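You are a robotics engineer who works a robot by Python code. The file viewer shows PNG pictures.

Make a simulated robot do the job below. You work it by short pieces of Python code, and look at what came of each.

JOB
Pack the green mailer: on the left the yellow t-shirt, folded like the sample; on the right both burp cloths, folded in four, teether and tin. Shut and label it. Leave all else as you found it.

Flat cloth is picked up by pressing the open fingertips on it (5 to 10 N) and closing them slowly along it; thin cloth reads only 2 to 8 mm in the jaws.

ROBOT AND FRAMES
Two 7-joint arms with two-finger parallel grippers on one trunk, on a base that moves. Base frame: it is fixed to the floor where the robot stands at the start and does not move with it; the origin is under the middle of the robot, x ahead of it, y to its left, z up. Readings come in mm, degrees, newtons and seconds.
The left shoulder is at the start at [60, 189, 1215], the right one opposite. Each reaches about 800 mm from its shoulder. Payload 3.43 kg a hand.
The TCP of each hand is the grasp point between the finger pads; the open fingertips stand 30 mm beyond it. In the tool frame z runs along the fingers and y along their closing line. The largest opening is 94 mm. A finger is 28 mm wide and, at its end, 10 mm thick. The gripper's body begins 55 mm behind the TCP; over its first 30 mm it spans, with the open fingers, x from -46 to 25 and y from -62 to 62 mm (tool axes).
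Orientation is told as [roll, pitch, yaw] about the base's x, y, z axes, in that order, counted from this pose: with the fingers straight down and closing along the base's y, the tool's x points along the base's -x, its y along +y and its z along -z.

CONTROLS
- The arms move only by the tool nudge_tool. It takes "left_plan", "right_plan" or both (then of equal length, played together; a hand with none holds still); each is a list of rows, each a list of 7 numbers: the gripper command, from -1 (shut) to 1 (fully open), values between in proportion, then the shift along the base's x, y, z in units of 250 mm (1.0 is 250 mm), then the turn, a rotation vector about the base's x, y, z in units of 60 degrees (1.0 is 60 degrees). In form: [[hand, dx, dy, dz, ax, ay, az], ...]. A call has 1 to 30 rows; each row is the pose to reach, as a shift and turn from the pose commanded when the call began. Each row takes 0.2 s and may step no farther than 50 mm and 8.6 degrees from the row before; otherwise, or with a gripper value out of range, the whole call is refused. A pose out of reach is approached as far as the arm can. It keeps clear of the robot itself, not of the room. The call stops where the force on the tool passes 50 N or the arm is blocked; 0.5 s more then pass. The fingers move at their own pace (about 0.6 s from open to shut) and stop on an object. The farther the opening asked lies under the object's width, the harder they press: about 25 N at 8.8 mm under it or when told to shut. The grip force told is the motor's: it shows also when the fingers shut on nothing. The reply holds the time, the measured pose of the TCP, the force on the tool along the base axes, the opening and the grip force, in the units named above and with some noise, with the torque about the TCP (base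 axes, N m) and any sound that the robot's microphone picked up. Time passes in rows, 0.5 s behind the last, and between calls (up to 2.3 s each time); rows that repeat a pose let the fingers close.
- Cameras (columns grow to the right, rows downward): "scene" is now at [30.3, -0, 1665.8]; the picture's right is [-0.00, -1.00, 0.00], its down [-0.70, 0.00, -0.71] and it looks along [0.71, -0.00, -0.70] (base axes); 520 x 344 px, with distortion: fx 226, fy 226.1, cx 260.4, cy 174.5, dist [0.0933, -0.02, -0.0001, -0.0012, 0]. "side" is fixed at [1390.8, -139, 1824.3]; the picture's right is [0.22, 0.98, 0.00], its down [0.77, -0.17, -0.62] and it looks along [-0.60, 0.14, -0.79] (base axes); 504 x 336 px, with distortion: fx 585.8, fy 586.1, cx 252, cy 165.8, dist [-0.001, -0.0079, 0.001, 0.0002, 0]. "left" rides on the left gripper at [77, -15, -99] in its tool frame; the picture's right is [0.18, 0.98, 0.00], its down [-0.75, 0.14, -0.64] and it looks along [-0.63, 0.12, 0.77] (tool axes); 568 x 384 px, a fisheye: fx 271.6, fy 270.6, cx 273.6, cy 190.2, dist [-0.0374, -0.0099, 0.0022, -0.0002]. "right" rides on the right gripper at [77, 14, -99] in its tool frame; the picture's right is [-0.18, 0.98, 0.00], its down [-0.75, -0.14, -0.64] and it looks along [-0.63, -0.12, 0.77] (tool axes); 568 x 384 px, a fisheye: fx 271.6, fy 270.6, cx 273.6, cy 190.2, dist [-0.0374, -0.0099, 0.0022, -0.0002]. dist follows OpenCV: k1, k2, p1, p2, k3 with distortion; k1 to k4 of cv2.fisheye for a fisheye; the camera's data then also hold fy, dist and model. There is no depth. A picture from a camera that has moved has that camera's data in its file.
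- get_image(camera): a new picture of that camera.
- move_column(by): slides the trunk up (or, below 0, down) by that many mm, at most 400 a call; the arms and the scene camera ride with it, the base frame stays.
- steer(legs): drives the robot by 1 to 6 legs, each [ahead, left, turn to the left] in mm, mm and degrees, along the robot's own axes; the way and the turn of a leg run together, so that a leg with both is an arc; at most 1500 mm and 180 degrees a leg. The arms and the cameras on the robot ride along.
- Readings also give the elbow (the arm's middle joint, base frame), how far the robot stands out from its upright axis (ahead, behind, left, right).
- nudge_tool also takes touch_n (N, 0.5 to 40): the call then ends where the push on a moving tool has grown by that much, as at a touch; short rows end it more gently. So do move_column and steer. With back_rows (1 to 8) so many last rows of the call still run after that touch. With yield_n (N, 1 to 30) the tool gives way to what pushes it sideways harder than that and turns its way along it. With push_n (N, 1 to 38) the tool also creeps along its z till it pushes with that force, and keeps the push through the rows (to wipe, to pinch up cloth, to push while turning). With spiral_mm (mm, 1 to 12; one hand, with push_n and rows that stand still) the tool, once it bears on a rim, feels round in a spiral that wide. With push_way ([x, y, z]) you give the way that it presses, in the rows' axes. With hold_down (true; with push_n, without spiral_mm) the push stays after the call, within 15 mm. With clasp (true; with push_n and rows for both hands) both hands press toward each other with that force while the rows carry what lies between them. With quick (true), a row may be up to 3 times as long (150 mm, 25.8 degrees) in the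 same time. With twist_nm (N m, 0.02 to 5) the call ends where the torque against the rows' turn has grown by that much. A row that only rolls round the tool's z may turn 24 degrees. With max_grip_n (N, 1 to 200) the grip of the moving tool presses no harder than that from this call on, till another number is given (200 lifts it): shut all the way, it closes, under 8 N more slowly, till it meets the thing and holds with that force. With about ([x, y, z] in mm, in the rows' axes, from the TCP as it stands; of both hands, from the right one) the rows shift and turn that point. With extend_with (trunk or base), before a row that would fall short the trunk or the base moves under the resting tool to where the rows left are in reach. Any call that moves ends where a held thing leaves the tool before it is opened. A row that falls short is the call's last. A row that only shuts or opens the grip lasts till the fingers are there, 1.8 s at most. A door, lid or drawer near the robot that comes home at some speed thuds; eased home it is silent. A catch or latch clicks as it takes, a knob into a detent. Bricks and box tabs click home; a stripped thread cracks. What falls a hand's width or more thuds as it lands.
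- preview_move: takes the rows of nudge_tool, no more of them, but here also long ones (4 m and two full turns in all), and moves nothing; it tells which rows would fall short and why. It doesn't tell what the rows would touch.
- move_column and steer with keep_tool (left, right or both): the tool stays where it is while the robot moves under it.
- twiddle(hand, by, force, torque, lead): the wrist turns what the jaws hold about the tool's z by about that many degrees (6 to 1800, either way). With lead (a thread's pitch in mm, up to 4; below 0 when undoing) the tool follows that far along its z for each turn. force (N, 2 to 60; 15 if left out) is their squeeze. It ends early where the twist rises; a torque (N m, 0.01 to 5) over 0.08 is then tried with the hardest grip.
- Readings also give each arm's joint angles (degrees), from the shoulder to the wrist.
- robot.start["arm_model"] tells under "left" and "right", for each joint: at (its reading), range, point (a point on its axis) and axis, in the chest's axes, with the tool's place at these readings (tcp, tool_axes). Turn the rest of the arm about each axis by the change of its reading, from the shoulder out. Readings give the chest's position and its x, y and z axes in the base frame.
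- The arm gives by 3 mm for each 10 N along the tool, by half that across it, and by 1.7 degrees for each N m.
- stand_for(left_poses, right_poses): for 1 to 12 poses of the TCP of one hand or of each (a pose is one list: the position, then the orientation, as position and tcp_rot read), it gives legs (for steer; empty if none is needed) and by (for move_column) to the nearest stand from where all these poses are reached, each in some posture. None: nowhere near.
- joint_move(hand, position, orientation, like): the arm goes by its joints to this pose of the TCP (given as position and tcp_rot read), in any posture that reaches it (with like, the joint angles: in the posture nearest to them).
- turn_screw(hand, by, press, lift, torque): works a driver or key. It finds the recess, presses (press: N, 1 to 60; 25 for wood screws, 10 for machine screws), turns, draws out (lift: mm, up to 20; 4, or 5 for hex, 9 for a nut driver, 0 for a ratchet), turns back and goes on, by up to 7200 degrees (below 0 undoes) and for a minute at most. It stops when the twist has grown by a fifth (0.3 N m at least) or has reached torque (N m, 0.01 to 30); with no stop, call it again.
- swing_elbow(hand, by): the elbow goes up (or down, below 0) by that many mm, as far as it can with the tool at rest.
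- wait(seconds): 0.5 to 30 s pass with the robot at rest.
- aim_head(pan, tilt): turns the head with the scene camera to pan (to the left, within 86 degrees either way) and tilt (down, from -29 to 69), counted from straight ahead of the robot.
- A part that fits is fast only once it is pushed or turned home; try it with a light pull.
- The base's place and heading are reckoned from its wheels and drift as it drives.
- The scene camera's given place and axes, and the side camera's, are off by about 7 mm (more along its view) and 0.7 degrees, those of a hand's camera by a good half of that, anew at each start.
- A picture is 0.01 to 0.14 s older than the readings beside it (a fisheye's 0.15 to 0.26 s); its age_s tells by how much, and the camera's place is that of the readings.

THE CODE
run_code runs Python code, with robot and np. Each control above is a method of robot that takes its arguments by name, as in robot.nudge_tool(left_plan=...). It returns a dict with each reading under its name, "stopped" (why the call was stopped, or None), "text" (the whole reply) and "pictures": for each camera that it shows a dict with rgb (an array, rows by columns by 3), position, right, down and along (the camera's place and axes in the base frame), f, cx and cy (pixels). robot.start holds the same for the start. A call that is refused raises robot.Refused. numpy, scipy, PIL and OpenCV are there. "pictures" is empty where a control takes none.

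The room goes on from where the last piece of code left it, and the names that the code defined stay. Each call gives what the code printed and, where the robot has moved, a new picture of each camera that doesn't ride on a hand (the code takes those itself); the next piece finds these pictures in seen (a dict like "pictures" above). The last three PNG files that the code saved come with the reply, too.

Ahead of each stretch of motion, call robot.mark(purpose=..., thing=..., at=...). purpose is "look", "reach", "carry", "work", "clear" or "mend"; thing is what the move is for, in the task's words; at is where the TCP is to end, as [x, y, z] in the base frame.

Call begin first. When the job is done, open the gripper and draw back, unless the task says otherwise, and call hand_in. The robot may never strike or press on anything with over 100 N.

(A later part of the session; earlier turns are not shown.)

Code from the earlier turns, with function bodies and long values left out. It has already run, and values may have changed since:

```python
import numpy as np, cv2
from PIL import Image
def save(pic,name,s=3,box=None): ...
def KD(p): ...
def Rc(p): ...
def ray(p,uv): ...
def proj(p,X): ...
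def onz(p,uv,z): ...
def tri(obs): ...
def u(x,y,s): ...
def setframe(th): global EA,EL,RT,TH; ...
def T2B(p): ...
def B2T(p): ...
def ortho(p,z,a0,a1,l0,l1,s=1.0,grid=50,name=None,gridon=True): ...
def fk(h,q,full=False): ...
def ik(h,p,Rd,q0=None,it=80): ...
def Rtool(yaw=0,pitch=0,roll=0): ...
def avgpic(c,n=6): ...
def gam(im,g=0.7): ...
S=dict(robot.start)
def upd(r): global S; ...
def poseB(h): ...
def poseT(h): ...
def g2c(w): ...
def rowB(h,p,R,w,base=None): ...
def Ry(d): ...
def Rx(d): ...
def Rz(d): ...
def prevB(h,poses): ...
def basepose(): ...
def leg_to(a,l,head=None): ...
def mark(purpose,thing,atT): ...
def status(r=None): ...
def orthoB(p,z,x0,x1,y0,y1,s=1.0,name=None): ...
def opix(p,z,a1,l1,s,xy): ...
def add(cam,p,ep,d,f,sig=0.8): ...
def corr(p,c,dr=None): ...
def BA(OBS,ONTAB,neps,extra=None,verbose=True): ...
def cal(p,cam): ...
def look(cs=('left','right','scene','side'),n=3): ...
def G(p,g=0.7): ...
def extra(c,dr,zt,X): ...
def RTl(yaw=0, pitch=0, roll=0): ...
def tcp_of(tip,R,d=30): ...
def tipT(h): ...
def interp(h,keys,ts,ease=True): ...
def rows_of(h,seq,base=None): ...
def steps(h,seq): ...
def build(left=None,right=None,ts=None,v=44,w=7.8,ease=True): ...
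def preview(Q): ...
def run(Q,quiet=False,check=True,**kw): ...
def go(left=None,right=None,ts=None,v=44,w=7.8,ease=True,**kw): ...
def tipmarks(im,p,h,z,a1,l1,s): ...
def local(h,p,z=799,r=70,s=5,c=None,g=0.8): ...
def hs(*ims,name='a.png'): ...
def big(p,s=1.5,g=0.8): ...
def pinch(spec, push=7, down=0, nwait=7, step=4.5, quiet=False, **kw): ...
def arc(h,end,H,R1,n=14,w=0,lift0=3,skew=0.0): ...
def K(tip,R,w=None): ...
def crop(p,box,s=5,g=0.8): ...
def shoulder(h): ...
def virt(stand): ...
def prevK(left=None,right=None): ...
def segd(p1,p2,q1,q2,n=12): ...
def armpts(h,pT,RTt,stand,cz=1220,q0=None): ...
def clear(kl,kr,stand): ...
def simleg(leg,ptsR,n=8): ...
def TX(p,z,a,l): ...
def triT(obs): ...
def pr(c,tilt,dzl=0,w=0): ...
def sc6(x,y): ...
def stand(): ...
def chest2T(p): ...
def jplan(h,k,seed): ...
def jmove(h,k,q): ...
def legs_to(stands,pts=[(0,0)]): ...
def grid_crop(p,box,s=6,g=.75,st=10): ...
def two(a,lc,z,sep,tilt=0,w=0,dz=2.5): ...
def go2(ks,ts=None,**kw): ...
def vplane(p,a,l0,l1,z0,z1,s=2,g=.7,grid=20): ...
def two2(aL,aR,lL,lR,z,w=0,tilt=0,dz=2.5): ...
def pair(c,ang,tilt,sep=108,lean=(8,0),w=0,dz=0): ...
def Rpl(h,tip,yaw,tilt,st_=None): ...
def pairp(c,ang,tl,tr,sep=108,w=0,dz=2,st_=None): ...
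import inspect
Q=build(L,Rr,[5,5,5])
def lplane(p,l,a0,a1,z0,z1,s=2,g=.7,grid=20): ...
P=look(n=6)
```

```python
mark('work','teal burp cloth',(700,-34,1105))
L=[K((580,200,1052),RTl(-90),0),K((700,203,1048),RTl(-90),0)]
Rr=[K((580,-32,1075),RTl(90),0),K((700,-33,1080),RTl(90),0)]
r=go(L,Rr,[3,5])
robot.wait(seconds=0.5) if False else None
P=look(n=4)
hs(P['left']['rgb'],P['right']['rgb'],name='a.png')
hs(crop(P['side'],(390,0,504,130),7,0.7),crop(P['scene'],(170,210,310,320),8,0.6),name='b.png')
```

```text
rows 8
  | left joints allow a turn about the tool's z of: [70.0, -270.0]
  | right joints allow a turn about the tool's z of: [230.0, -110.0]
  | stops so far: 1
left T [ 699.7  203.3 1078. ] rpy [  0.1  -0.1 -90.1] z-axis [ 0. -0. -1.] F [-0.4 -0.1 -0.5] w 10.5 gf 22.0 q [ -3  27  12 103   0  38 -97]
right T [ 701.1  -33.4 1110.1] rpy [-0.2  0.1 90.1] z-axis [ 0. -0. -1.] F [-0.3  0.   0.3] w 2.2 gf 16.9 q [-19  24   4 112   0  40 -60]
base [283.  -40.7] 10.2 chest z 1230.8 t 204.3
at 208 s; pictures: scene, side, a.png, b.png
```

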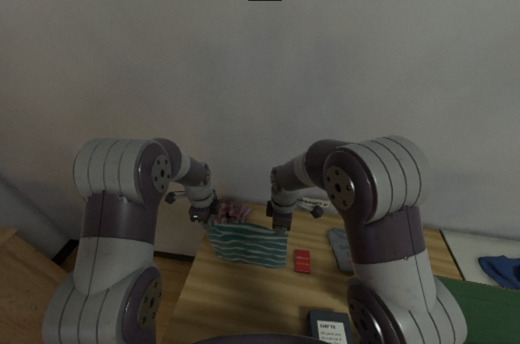

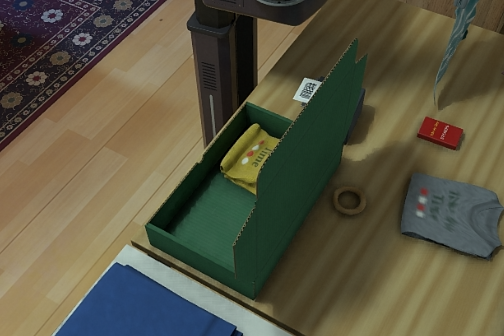

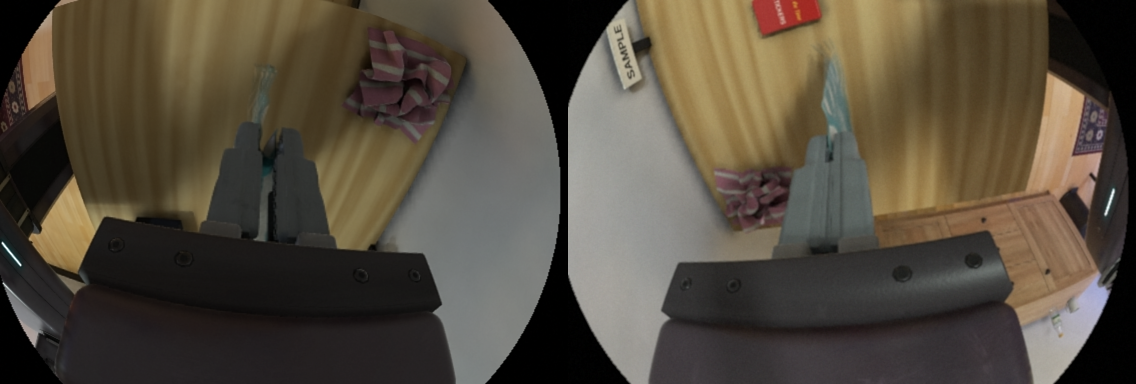

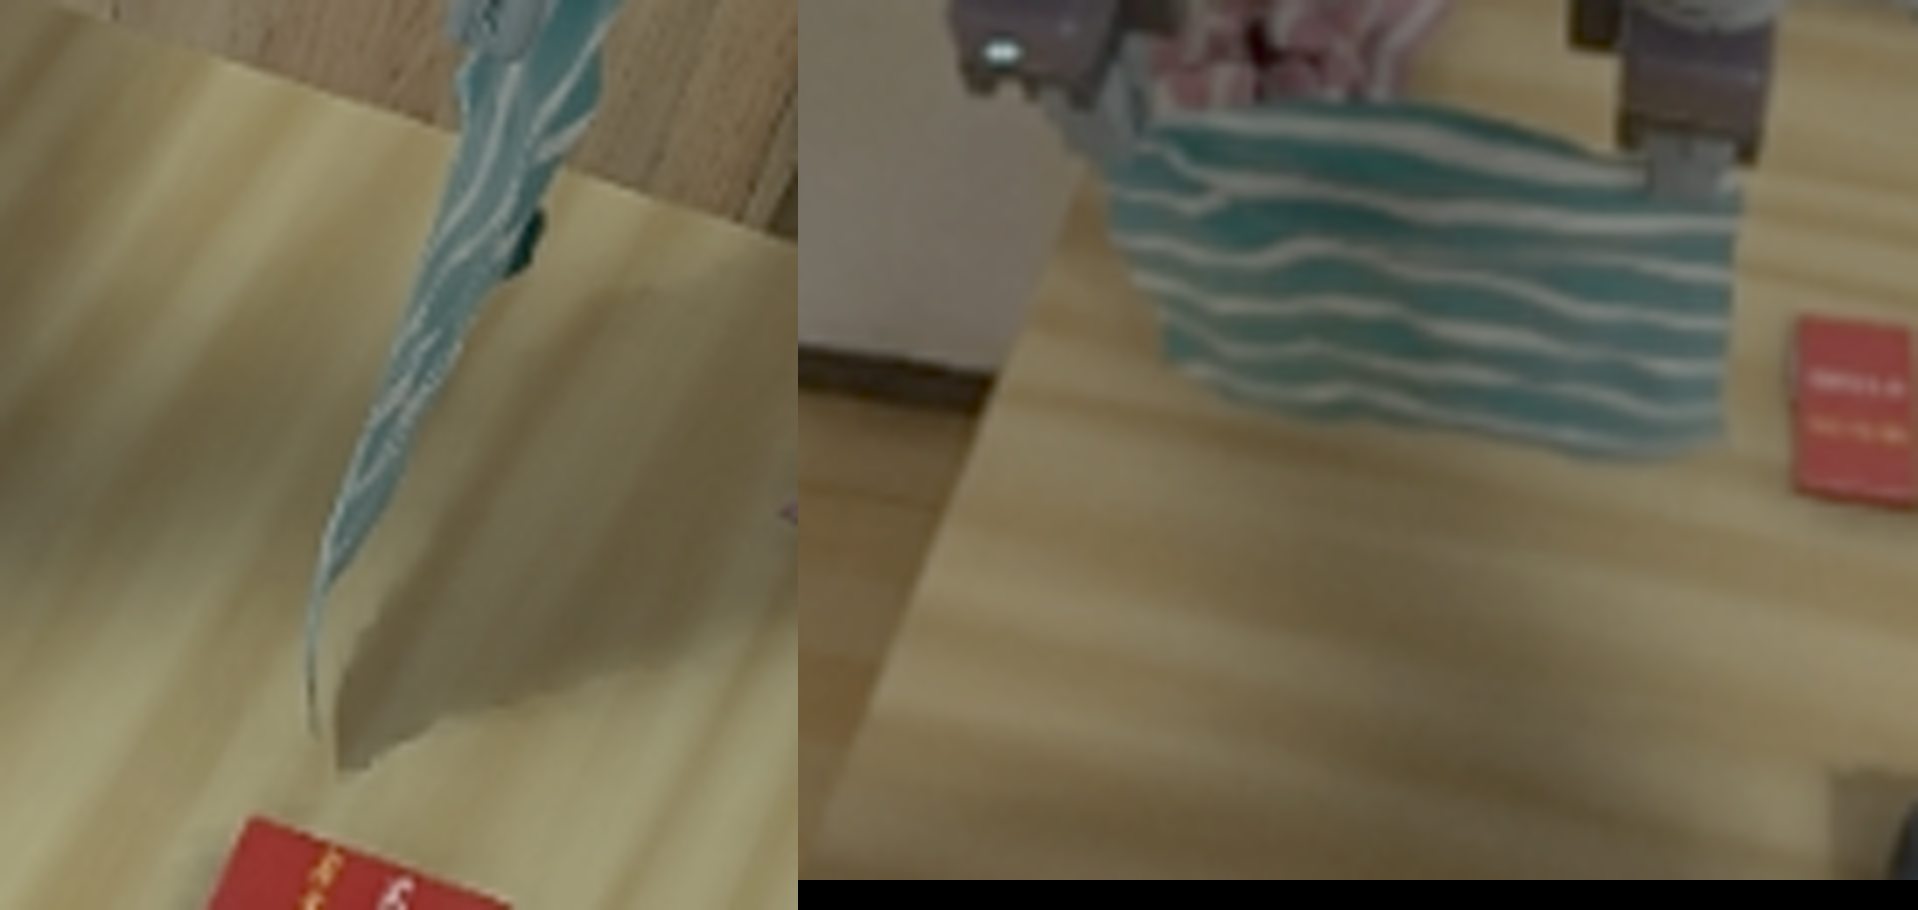

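```python
P=look(n=4)
hs(vplane(P['scene'],700,-100,260,780,1100,2.5),name='b.png')
hs(crop(P['left'],(220,30,340,180),5),crop(P['right'],(200,20,320,170),5),crop(P['side'],(410,10,490,125),6.5,0.7),name='a.png')
for z in [800,820,840,860,880]:
    print(z,[np.round(proj(P[c],T2B(np.array([[700,l,z]])))[0],1) for c,l in [('left',215),('right',-50),('side',215),('side',-50)]])
```

```text
800 [array([271.6,  47.7]), array([270.7,  46.1]), array([463. ,  40.3]), array([427.1, 102.7])]
820 [array([271.6,  50.3]), array([270.5,  48.1]), array([465.1,  34.3]), array([429. ,  96.8])]
840 [array([271.6,  53.1]), array([270.3,  50.4]), array([467.2,  28.2]), array([430.9,  90.7])]
860 [array([271.6,  56.3]), array([270. ,  52.9]), array([469.4,  21.9]), array([432.9,  84.6])]
880 [array([271.5,  59.9]), array([269.8,  55.8]), array([471.6,  15.5]), array([434.9,  78.2])]
at 208 s; pictures: b.png, a.png
```

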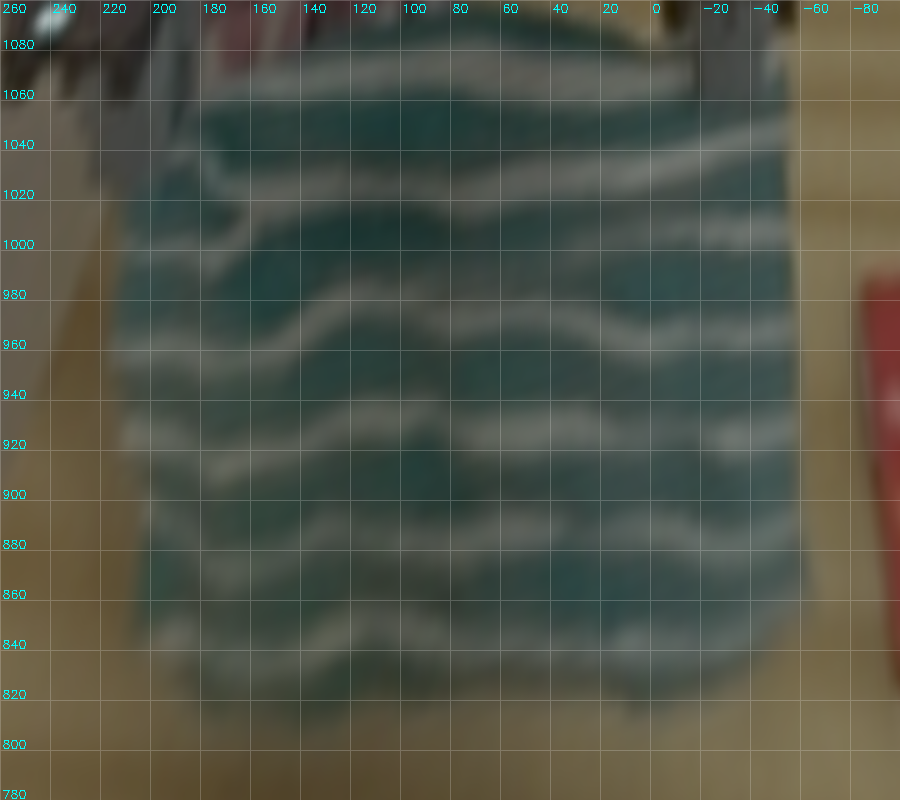

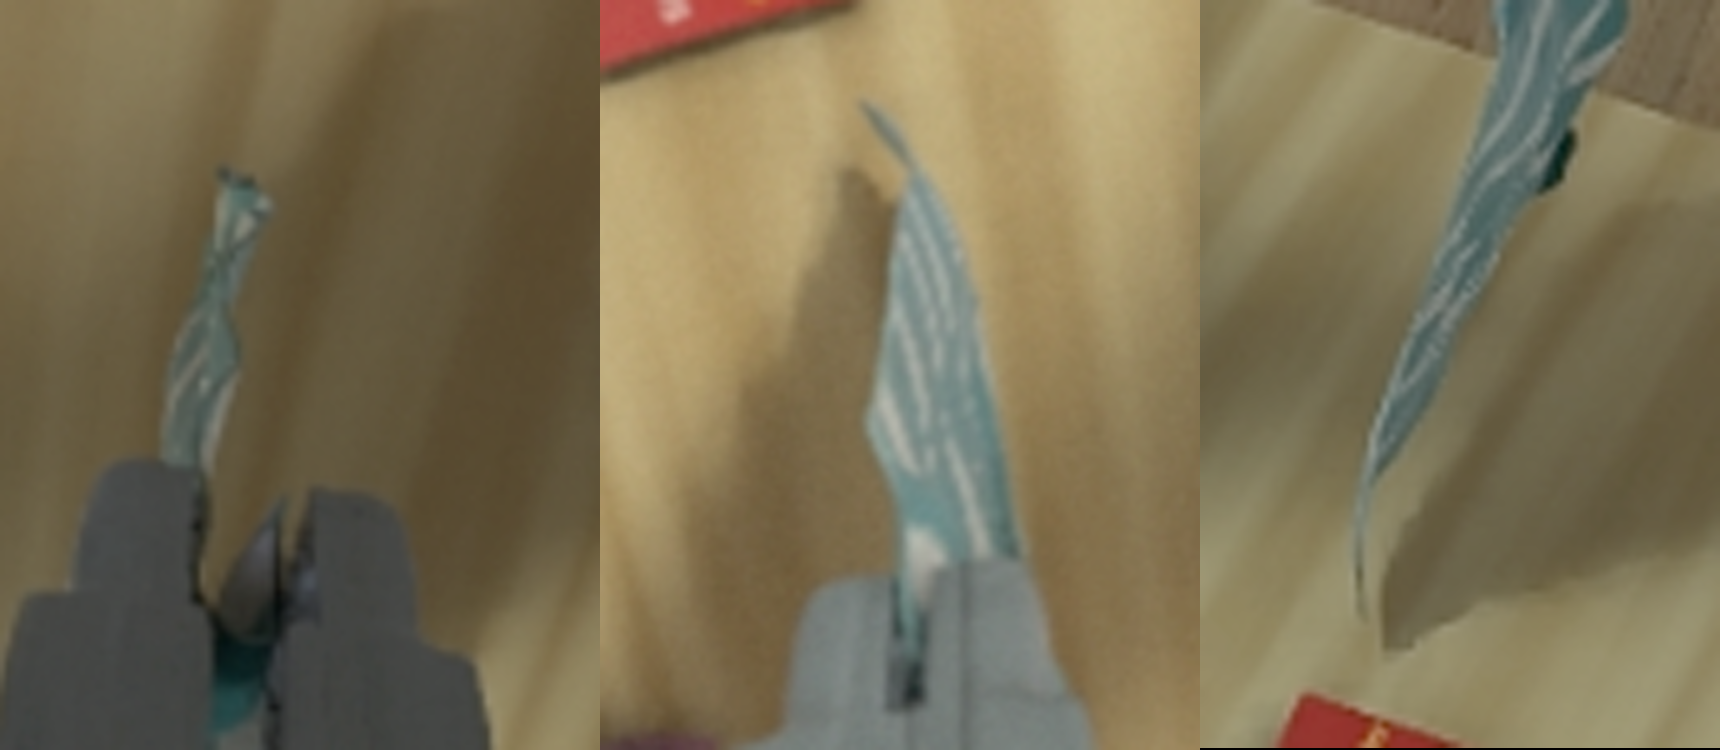

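```python
mark('work','teal burp cloth',(548,-34,954))
def tw(a,z,dz=-32,lL=204,lR=-34,da=0): return K((a+da,lL,z+dz),RTl(-90),0),K((a,lR,z),RTl(90),0)
r=go2([tw(692,1058),tw(652,1044),tw(600,985),tw(548,926)],[3,3,4,5])
P=look(n=3)
hs(P['left']['rgb'],P['right']['rgb'],name='a.png')
hs(ortho(G(P['scene'],0.7),799,500,800,-100,280,2.3,grid=20),ortho(G(P['side'],0.8),799,500,800,-100,280,2.3,grid=20),name='b.png')
hs(ortho(G(P['left'],0.7),799,520,760,100,280,3.5,grid=20),ortho(G(P['right'],0.8),799,520,760,-100,80,3.5,grid=20),name='c.png')
```

```text
rows 15
  | left joints allow a turn about the tool's z of: [230.0, -360.0]
  | right joints allow a turn about the tool's z of: [40.0, -260.0]
  | stops so far: 1
left T [548.1 203.9 923.4] rpy [ -0.1   0.3 -90.1] z-axis [-0.    0.01 -1.  ] F [-0.3 -0.4 -0.1] w 10.5 gf 21.6 q [  1  15  58 106 -14   1 -87]
right T [547.3 -33.4 955.7] rpy [ 0.2  0.2 90.1] z-axis [-0. -0. -1.] F [-0.1  0.6  0.3] w 2.2 gf 16.6 q [-37  30  25 128   0  -2 -44]
base [283.1 -40.7] 10.2 chest z 1230.7 t 211.6
at 212 s; pictures: scene, side, a.png, b.png, c.png
```

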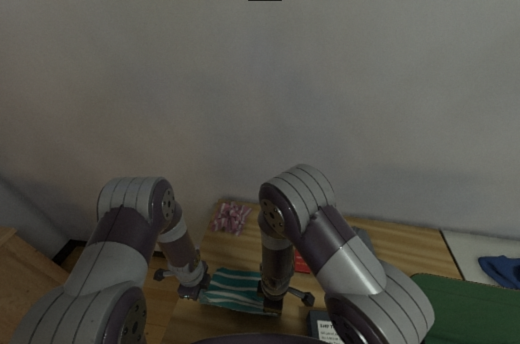

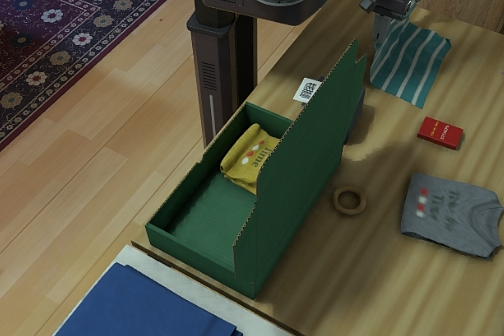

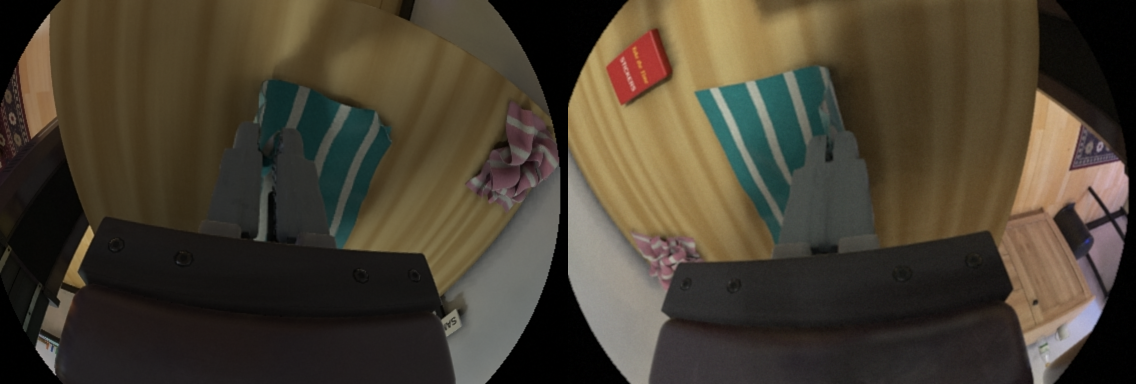

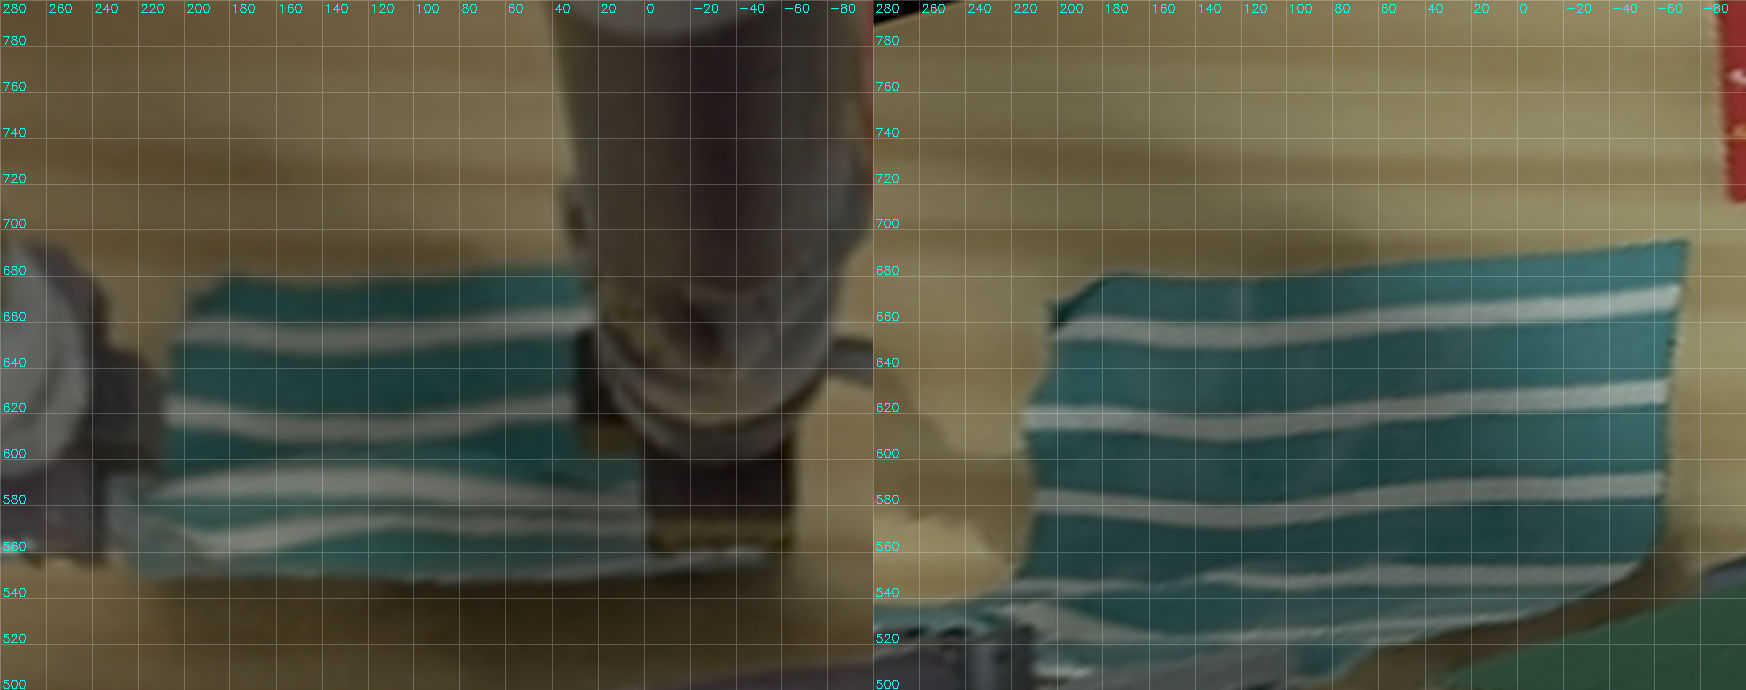

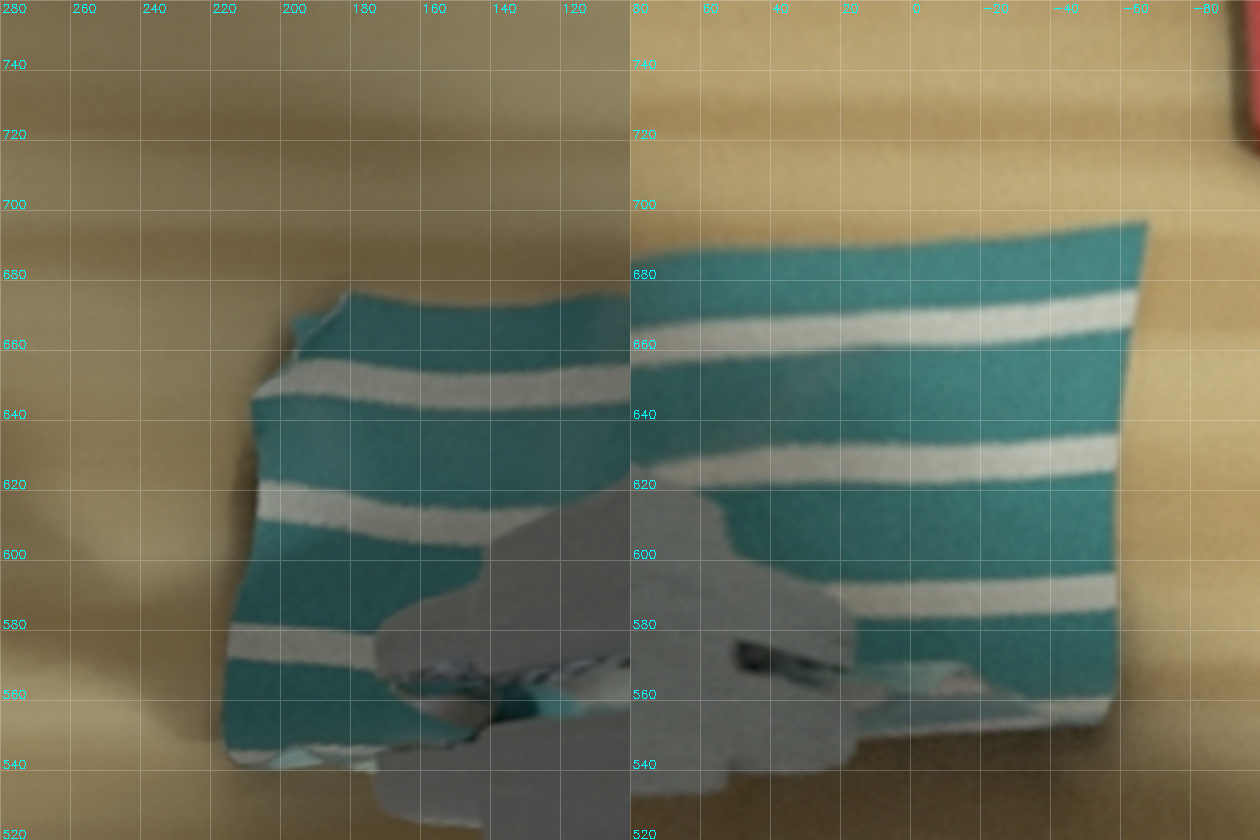

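```python
mark('work','teal burp cloth',(671,-40,832))
L=[K((580,201,856),RTl(-90),0),K((610,198,820),RTl(-90),0),K((621,197,803),RTl(-90),0)]
Rr=[K((602,-37,876),RTl(90),0),K((651,-39,826),RTl(90),0),K((671,-40,805),RTl(90),0)]
r=go(L,Rr,[4,3,3],quiet=True)
def release(spec,push=2.5,nwait=3,n=4):
    # spec: hand -> (start opening, end opening, T shift during the opening)
    Q={}
    for h,(w0,w1,sh) in spec.items():
        p,R=poseT(h); sh=np.array(sh,float)
        Q[h]=[(p,R,0)]*nwait+[(p+sh*(i+1)/n,R,w0+(w1-w0)*(i+1)/n) for i in range(n)]
    return run(Q,check=False,push_n=push)
mark('clear','teal burp cloth',(674,-40,832))
r=release({'left':(10,40,(15,0,0)),'right':(2,22,(4,0,0))})
P=look(('left','right','side'))
hs(ortho(G(P['left'],0.7),800,520,720,120,260,4,grid=20),ortho(G(P['right'],0.8),800,530,730,-100,40,4,grid=20),name='c.png')
```

```text
rows 7
  | left joints allow a turn about the tool's z of: [230.0, -360.0]
  | right joints allow a turn about the tool's z of: [360.0, -270.0]
  | stops so far: 1
left T [636.4 197.4 831.7] rpy [ -0.1  -0.2 -90. ] z-axis [-0. -0. -1.] F [-0.3  0.1  0. ] w 39.6 gf 0.0 q [ -3  58  22 101 -14  -1 -84]
right T [675.  -40.2 834.6] rpy [ 0.1  0.  89.6] z-axis [-0.  0. -1.] F [-0.1  0.3  0.3] w 21.8 gf 0.1 q [-20  61  16 101   1   2 -60]
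base [283.1 -40.7] 10.2 chest z 1230.8 t 216.1
at 216 s; pictures: scene, side, c.png
```

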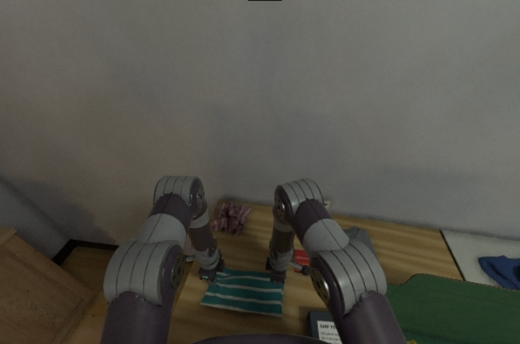

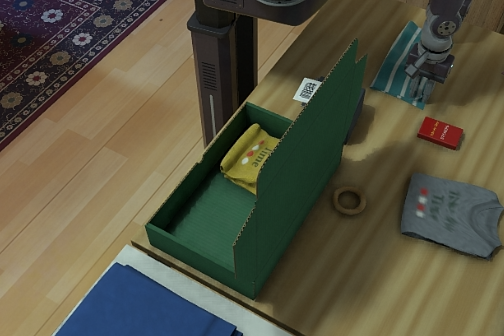

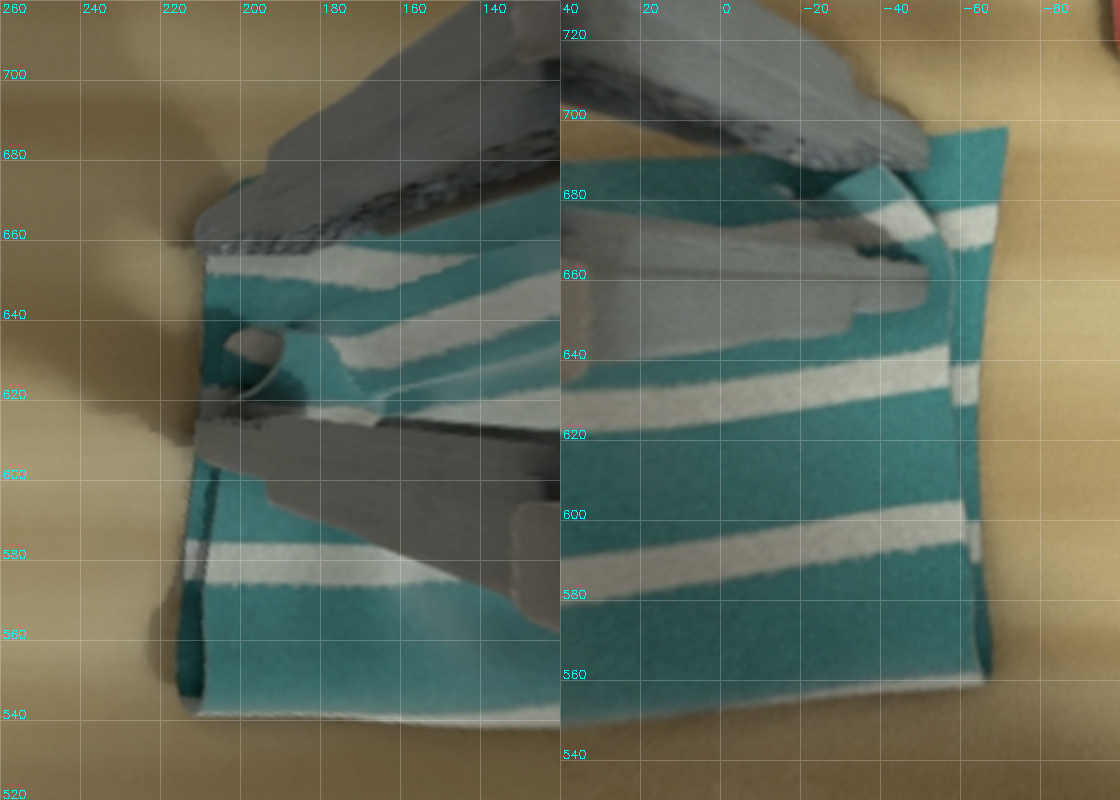

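```python
L=[K((684,198,803.5),RTl(-90),40),K((690,215,850),RTl(-90,0,-8),55),K((650,280,895),RTl(-90,0,-35),80),K((615,300,890),RTl(-90,0,-52),90)]
Rr=[K((692,-40,807),RTl(90),22),K((682,-25,850),RTl(78),24),K((600,105,870),RTl(30),30),K((554,187,822),RTl(0),31)]
Q=build(L,Rr,[4,3,5,5])
print(len(Q['left']),preview(Q))
print([clear(a,b,stand()) for a,b in zip(L,Rr)])
for tl in (55,65):
    kl=K((610,190,850),RTl(-90,0,-tl),90); kr=K((600,200,985),RTl(90),0)
    print(tl,clear(kl,kr,stand()),preview({'left':[kl],'right':[kr]}))
print(robot.start['arm_model']['left'][0] if isinstance(robot.start['arm_model']['left'],list) else {k:(v if k!='joints' else [j['range'] for j in v]) for k,v in robot.start['arm_model']['left'].items()})
```

```text
20 left hand would fall short: row 16, 17, 18, 19, 20 (row 16: joint 6 at its end (1 is at the shoulder); short by 5.0 mm and 2.0 degrees; another posture of the arm reaches the last pose; with extend_with the robot looks for a place from which the rows are in reach)
[(0, 0, 238, (np.int64(3), np.int64(3))), (0, 0, 257, (np.int64(4), np.int64(4))), (0, 0, 242, (np.int64(1), np.int64(2))), (47, 0, 184, (np.int64(4), np.int64(4)))]
55 (28, 0, 136, (np.int64(1), np.int64(3))) every row is in reach
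65 (59, 0, 152, (np.int64(1), np.int64(3))) every row is in reach
{'at': [-6.42, 32.3, 24.5, 97.03, 0.16, 26.25, 6.49], 'range': [[-129.0, 129.0], [-18.0, 155.0], [-26.0, 95.0], [2.0, 147.0], [-164.0, 164.0], [-115.0, 55.0], [-172.0, 172.0]], 'point': [[58.1, 188.8, -99.5], [58.0, 188.8, 0.5], [142.0, 179.3, 134.8], [292.8, 162.4, 193.0], [361.8, 154.6, 130.8], [442.7, 145.5, -34.2], [442.7, 145.4, -104.2]], 'axis': [[-0.0017, 0.0, 1.0], [0.1119, 0.9937, 0.0002], [0.1119, 0.9937, 0.0002], [0.1119, 0.9937, 0.0002], [-0.4398, 0.0494, 0.8967], [0.1094, 0.994, -0.001], [-0.0002, 0.0011, 1.0]], 'slides': [False, False, False, False, False, False, False], 'tcp': [442.7, 145.3, -239.2], 'tool_axes': [[-1.0, -0.0037, -0.0002], [-0.0037, 1.0, -0.0011], [0.0002, -0.0011, -1.0]]}
at 216 s; pictures: scene, side
```

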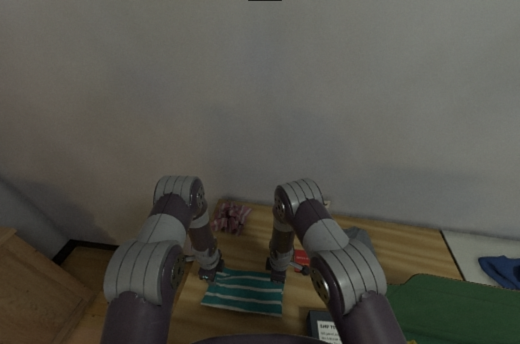

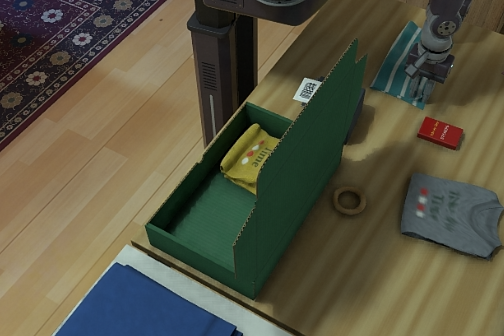

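```python
def Rside(phi,t): return Rz(phi+90)@RTl(-90,0,-t)
def lean(R,phi,t): return Rz(phi)@Ry(-t)@Rz(-phi)@R   # lean the tips toward azimuth phi
print(Rside(-70,50)[:,2].round(2), lean(RTl(-90),-70,50)[:,2].round(2))
def test(Lk,Rk,ts):
    Q=build(Lk,Rk,ts); t=preview(Q); print(len(Q['left']),t[:200]); return Q
Lk=[K((684,198,803.5),RTl(-90),40),K((690,215,850),lean(RTl(-88),-5,12),55),K((650,275,890),lean(RTl(-80),-45,32),80),K((585,290,885),Rside(-72,52),90)]
Q=test(Lk,Rr,[4,3,5,5])
for phi,t in [(-72,52),(-72,65),(-90,55),(-90,65),(-60,60)]:
    Q2=test(Lk+[K((610,190,850),Rside(phi,t),90)],Rr+[K((600,200,985),RTl(90),0)],[4,3,5,5,6])
```

```text
[ 0.26 -0.72 -0.64] [ 0.26 -0.72 -0.64]
20 every row is in reach
38 every row is in reach
38 left hand would fall short: row 18, 19, 20, 21, 22, 23, 24, 25, 26, 27, 28, 29, 30 (row 18: joint 6, 7 at its end (1 is at the shoulder); short by 9.0 mm and 5.0 degrees; another posture of the arm re
38 left hand would fall short: row 18, 19, 20, 21, 22, 23, 24, 25, 26, 27, 28, 29, 30 (row 18: joint 3, 6, 7 at its end (1 is at the shoulder); short by 7.0 mm and 3.0 degrees; another posture of the arm
38 left hand would fall short: row 18, 19, 20, 21, 22, 23, 24, 25, 26, 27, 28, 29, 30 (row 18: joint 6, 7 at its end (1 is at the shoulder); short by 9.0 mm and 5.0 degrees; another posture of the arm re
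38 left hand would fall short: row 19, 20, 21, 22, 23, 24, 25, 26, 27, 28, 29, 30 (row 19: joint 6, 7 at its end (1 is at the shoulder); short by 5.0 mm and 3.0 degrees; another posture of the arm reache
at 216 s; pictures: scene, side
```

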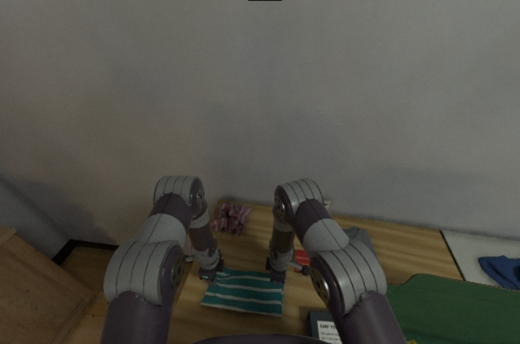

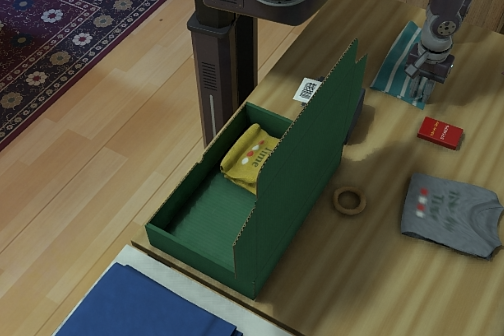

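```python
def ikT(h,k,seed,st_=None,cz=None):
    st_=stand() if st_ is None else st_; cz=S['chest position'][2] if cz is None else cz
    M=Rz(-st_[2]); q,e=ik(h,M@(np.array(k[0])-[st_[0],st_[1],cz]),M@k[1],seed); return np.round(q).astype(int),round(e,1)
for phi,t in [(-72,52),(-72,65),(-90,55),(-60,60),(-45,60)]:
  for tip in [(585,290,885),(610,190,850)]:
    k=K(tip,Rside(phi,t))
    print(phi,t,tip,ikT('left',k,[0,40,40,90,70,50,-160]),ikT('left',k,[0,40,40,90,-110,-50,20]))
```

```text
-72 52 (585, 290, 885) (array([  43,   77,  -11,  108,   49,   53, -170]), np.float64(17.7)) (array([  44,   55,   35,   77, -133,  -60,   12]), np.float64(0.0))
-72 52 (610, 190, 850) (array([  29,   45,   63,   65,   62,   53, -170]), np.float64(10.3)) (array([  30,   55,   44,   79, -114,  -53,    2]), np.float64(0.0))
-72 65 (585, 290, 885) (array([  44,   83,  -19,  113,   51,   53, -170]), np.float64(69.2)) (array([  48,   66,   32,   67, -134,  -75,   12]), np.float64(0.1))
-72 65 (610, 190, 850) (array([  30,   57,   42,   78,   63,   53, -170]), np.float64(62.9)) (array([  35,   66,   41,   70, -118,  -66,    3]), np.float64(0.1))
-90 55 (585, 290, 885) (array([  37,   73,   -4,  102,   38,   53, -170]), np.float64(46.5)) (array([  39,   64,   28,   67, -146,  -72,   14]), np.float64(0.0))
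-90 55 (610, 190, 850) (array([  24,   79,   -3,   99,   50,   53, -170]), np.float64(28.2)) (array([  27,   64,   35,   70, -132,  -62,   10]), np.float64(0.0))
-60 60 (585, 290, 885) (array([  47,   62,   18,   95,   58,   53, -170]), np.float64(44.2)) (array([  50,   57,   39,   76, -124,  -64,    7]), np.float64(0.1))
-60 60 (610, 190, 850) (array([  32,   37,   78,   58,   73,   53, -170]), np.float64(38.7)) (array([  36,   57,   49,   78, -104,  -59,   -4]), np.float64(0.1))
-45 60 (585, 290, 885) (array([  50,   37,   64,   73,   69,   53, -170]), np.float64(40.0)) (array([  54,   51,   47,   82, -109,  -60,    0]), np.float64(0.2))
-45 60 (610, 190, 850) (array([  34,   29,   93,   53,   84,   53, -170]), np.float64(34.9)) (array([ 38,  52,  59,  81, -86, -60, -14]), np.float64(0.5))
at 216 s; pictures: none, as the robot has not moved
```

```python
def fkT(h,q,st_=None,cz=None):
    st_=stand() if st_ is None else st_; cz=S['chest position'][2] if cz is None else cz
    t,R=fk(h,np.array(q,float)); M=Rz(st_[2]); return M@t+[st_[0],st_[1],cz],M@R
k1=K((690,205,850),RTl(-90),50)
qa=ikT('left',k1,S['left_joint angles'])[0]; kb=K((590,290,885),Rside(-78,58),90); qb=ikT('left',kb,[44,55,35,77,-133,-60,12])[0]
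print(qa,qb)
for f in np.linspace(0,1,7):
    p,R=fkT('left',qa+(qb-qa)*f); z=R[:,2]; print((p+30*z).round(0),'tilt',round(np.degrees(np.arccos(-z[2]))),'az',round(np.degrees(np.arctan2(z[1],z[0]))),'ydir',round(np.degrees(np.arctan2(R[1,1],R[0,1]))))
for (t1,az1,t2,az2) in [(25,15,42,-30),(35,20,48,-25),(30,0,48,-40)]:
    Lk=[K((684,198,803.5),RTl(-90),40),K((692,208,845),lean(RTl(-90),az1,t1*0.4),50),K((690,240,885),lean(RTl(-88),az1,t1),65),K((645,285,895),lean(RTl(-84),az2,t2),80),K((590,290,885),Rside(-78,66),90)]
    Rk=[K((692,-40,807),RTl(90),22),K((682,-25,850),RTl(78),24),K((645,40,870),RTl(55),28),K((590,130,862),RTl(22),31),K((554,187,822),RTl(0),31)]
    Q=test(Lk,Rk,[4,3,3,4,5])
```

```text
[ -3  62   3 104   0  11 -97] [  44   63   31   70 -138  -70   13]
[689. 204. 848.] tilt 0 az 9 ydir 0
[741. 268. 843.] tilt 14 az 11 ydir 3
[777. 303. 848.] tilt 26 az -4 ydir 6
[782. 312. 856.] tilt 36 az -20 ydir 12
[751. 304. 865.] tilt 44 az -38 ydir 17
[683. 293. 873.] tilt 51 az -58 ydir 17
[585. 288. 885.] tilt 59 az -78 ydir 12
26 left hand would fall short: row 12, 13, 14, 15, 16, 17, 18, 19, 20, 21, 22, 23, 24, 25, 26 (row 12: joint 3, 5 at its end (1 is at the shoulder); short by 9.0 mm and 3.0 degrees; another posture of th
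27 left hand would fall short: row 12, 13, 14, 15, 16, 17, 18, 19, 20, 21, 22, 23, 24, 25, 26, 27 (row 12: joint 3, 5 at its end (1 is at the shoulder); short by 9.0 mm and 3.0 degrees; another posture o
25 every row is in reach
at 216 s; pictures: scene, side
```

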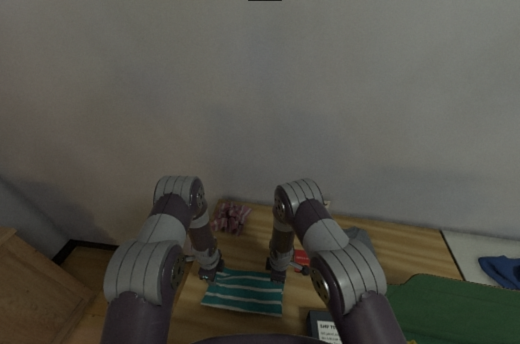

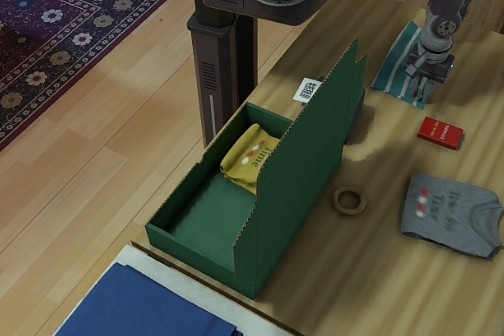

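```python
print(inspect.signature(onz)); ps=cal(seen['scene'],'scene') if False else look(('scene',),1)['scene']
for z in (600,800,1000): print(z,[B2T(onz(ps,uv,z)).round(0) for uv in [(15,230),(60,300)]])
Lk=[K((684,198,803.5),RTl(-90),40),K((692,208,845),lean(RTl(-90),0,12),50),K((690,240,885),lean(RTl(-88),0,30),65),K((645,285,895),lean(RTl(-84),-40,48),80),K((590,292,888),Rside(-78,60),90)]
Q=test(Lk,Rk,[4,3,3,4,5])
```

```text
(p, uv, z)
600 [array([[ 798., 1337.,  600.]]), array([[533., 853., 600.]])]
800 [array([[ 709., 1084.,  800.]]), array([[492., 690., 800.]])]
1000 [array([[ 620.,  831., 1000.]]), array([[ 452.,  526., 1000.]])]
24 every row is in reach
at 216 s; pictures: scene, side
```

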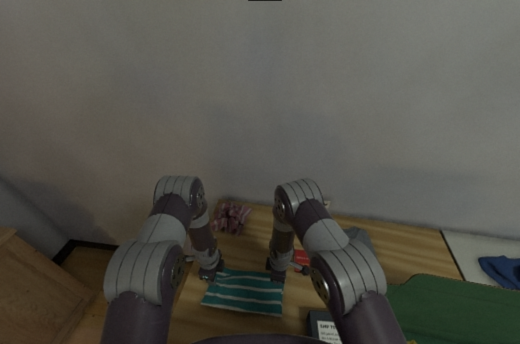

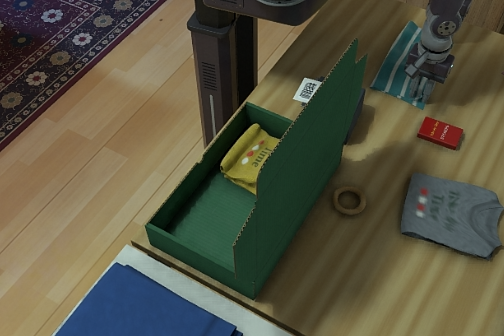

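```python
mark('reach','teal burp cloth',(554,187,852))
r=run(Q)
P=look()
hs(P['left']['rgb'],P['right']['rgb'],name='a.png')
hs(ortho(G(P['scene'],0.7),799,500,740,-100,280,2.3,grid=20),ortho(G(P['side'],0.8),799,500,740,-100,280,2.3,grid=20),name='b.png')
Image.fromarray(local('right',P['right'],800,70,5)).save('c.png')
```

```text
rows 24
  | left joints allow a turn about the tool's z of: [180.0, -160.0]
  | right joints allow a turn about the tool's z of: [100.0, -240.0]
  | stops so far: 1
left T [583.8 317.8 902.7] rpy [  0.2 -59.9 -77.9] z-axis [ 0.18 -0.85 -0.5 ] F [-0.  -1.3  1.4] w 88.7 gf 0.1 q [  45   80   -4   92 -136  -68    9]
right T [553.8 186.9 851.8] rpy [-0.3 -0.3  0.4] z-axis [ 0.01 -0.01 -1.  ] F [0.  0.1 0.5] w 30.9 gf 0.1 q [-56  67  10  82  -1  22  67]
base [283.  -40.7] 10.2 chest z 1230.9 t 221.8
at 222 s; pictures: scene, side, a.png, b.png, c.png
```

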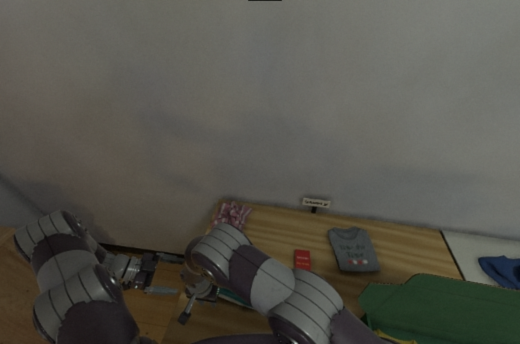

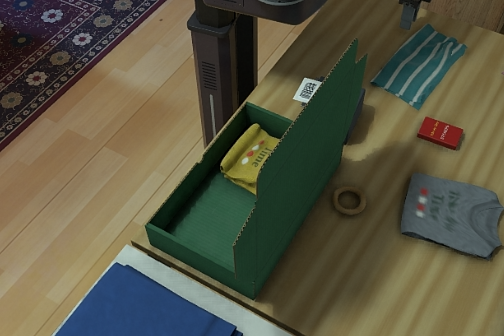

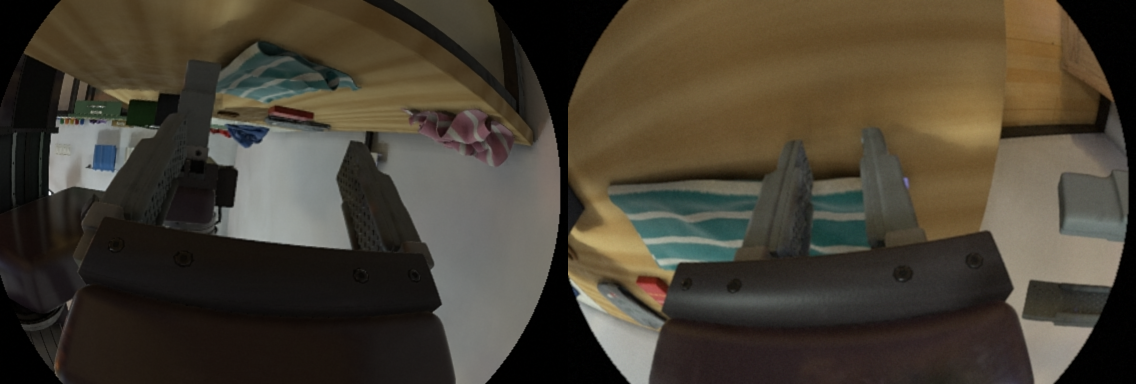

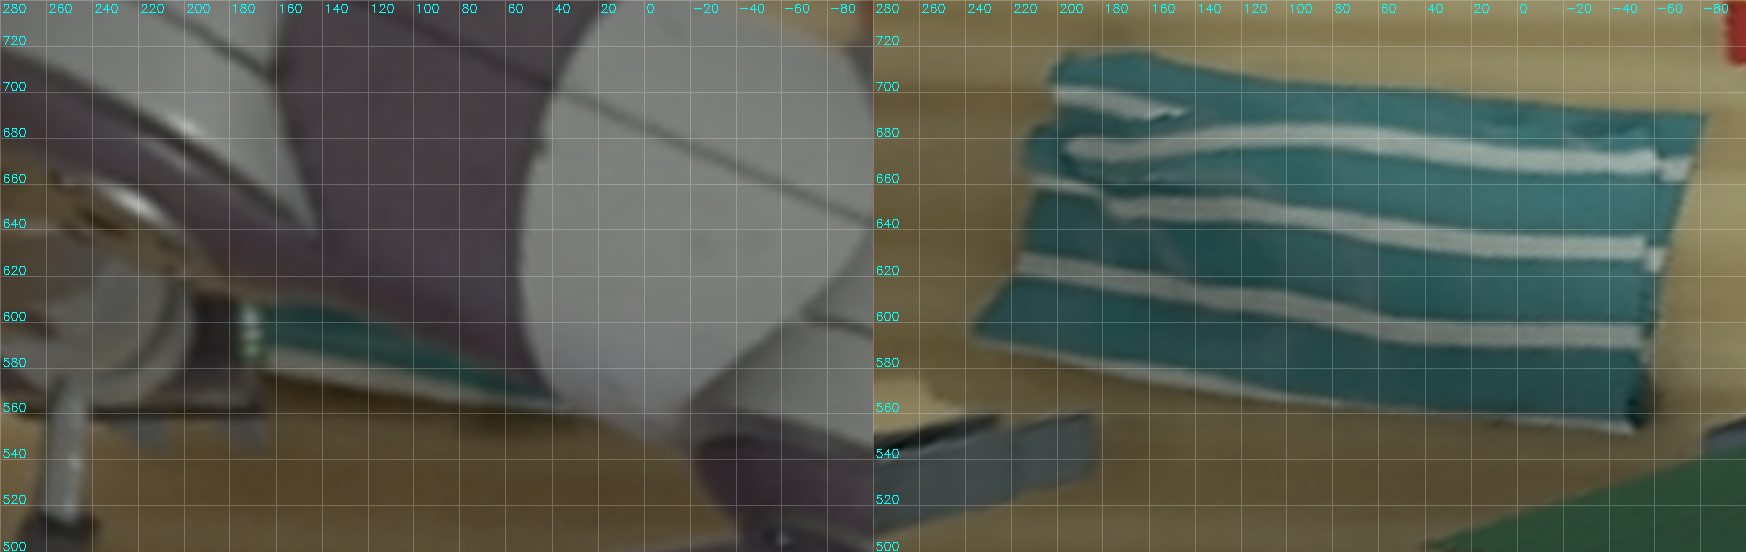

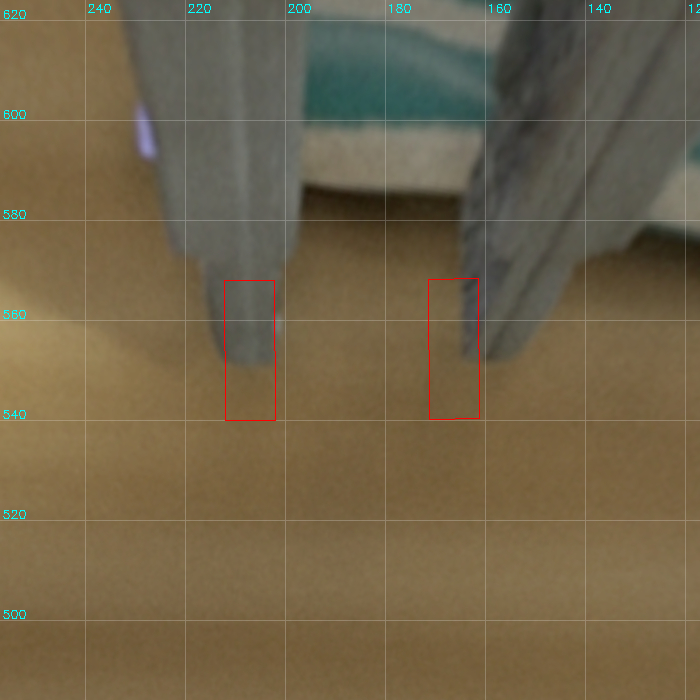

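```python
im=crop(P['left'],(190,20,380,120),8,0.7)
Image.fromarray(np.ascontiguousarray(np.array(im)[::-1,::-1])).save('a.png')
hs(ortho(G(P['left'],0.7),800,560,740,120,260,4,grid=20),ortho(G(P['right'],0.7),800,560,740,120,260,4,grid=20),ortho(G(P['side'],0.7),800,560,740,120,260,4,grid=20),name='b.png')
```

```text
at 222 s; pictures: a.png, b.png
```

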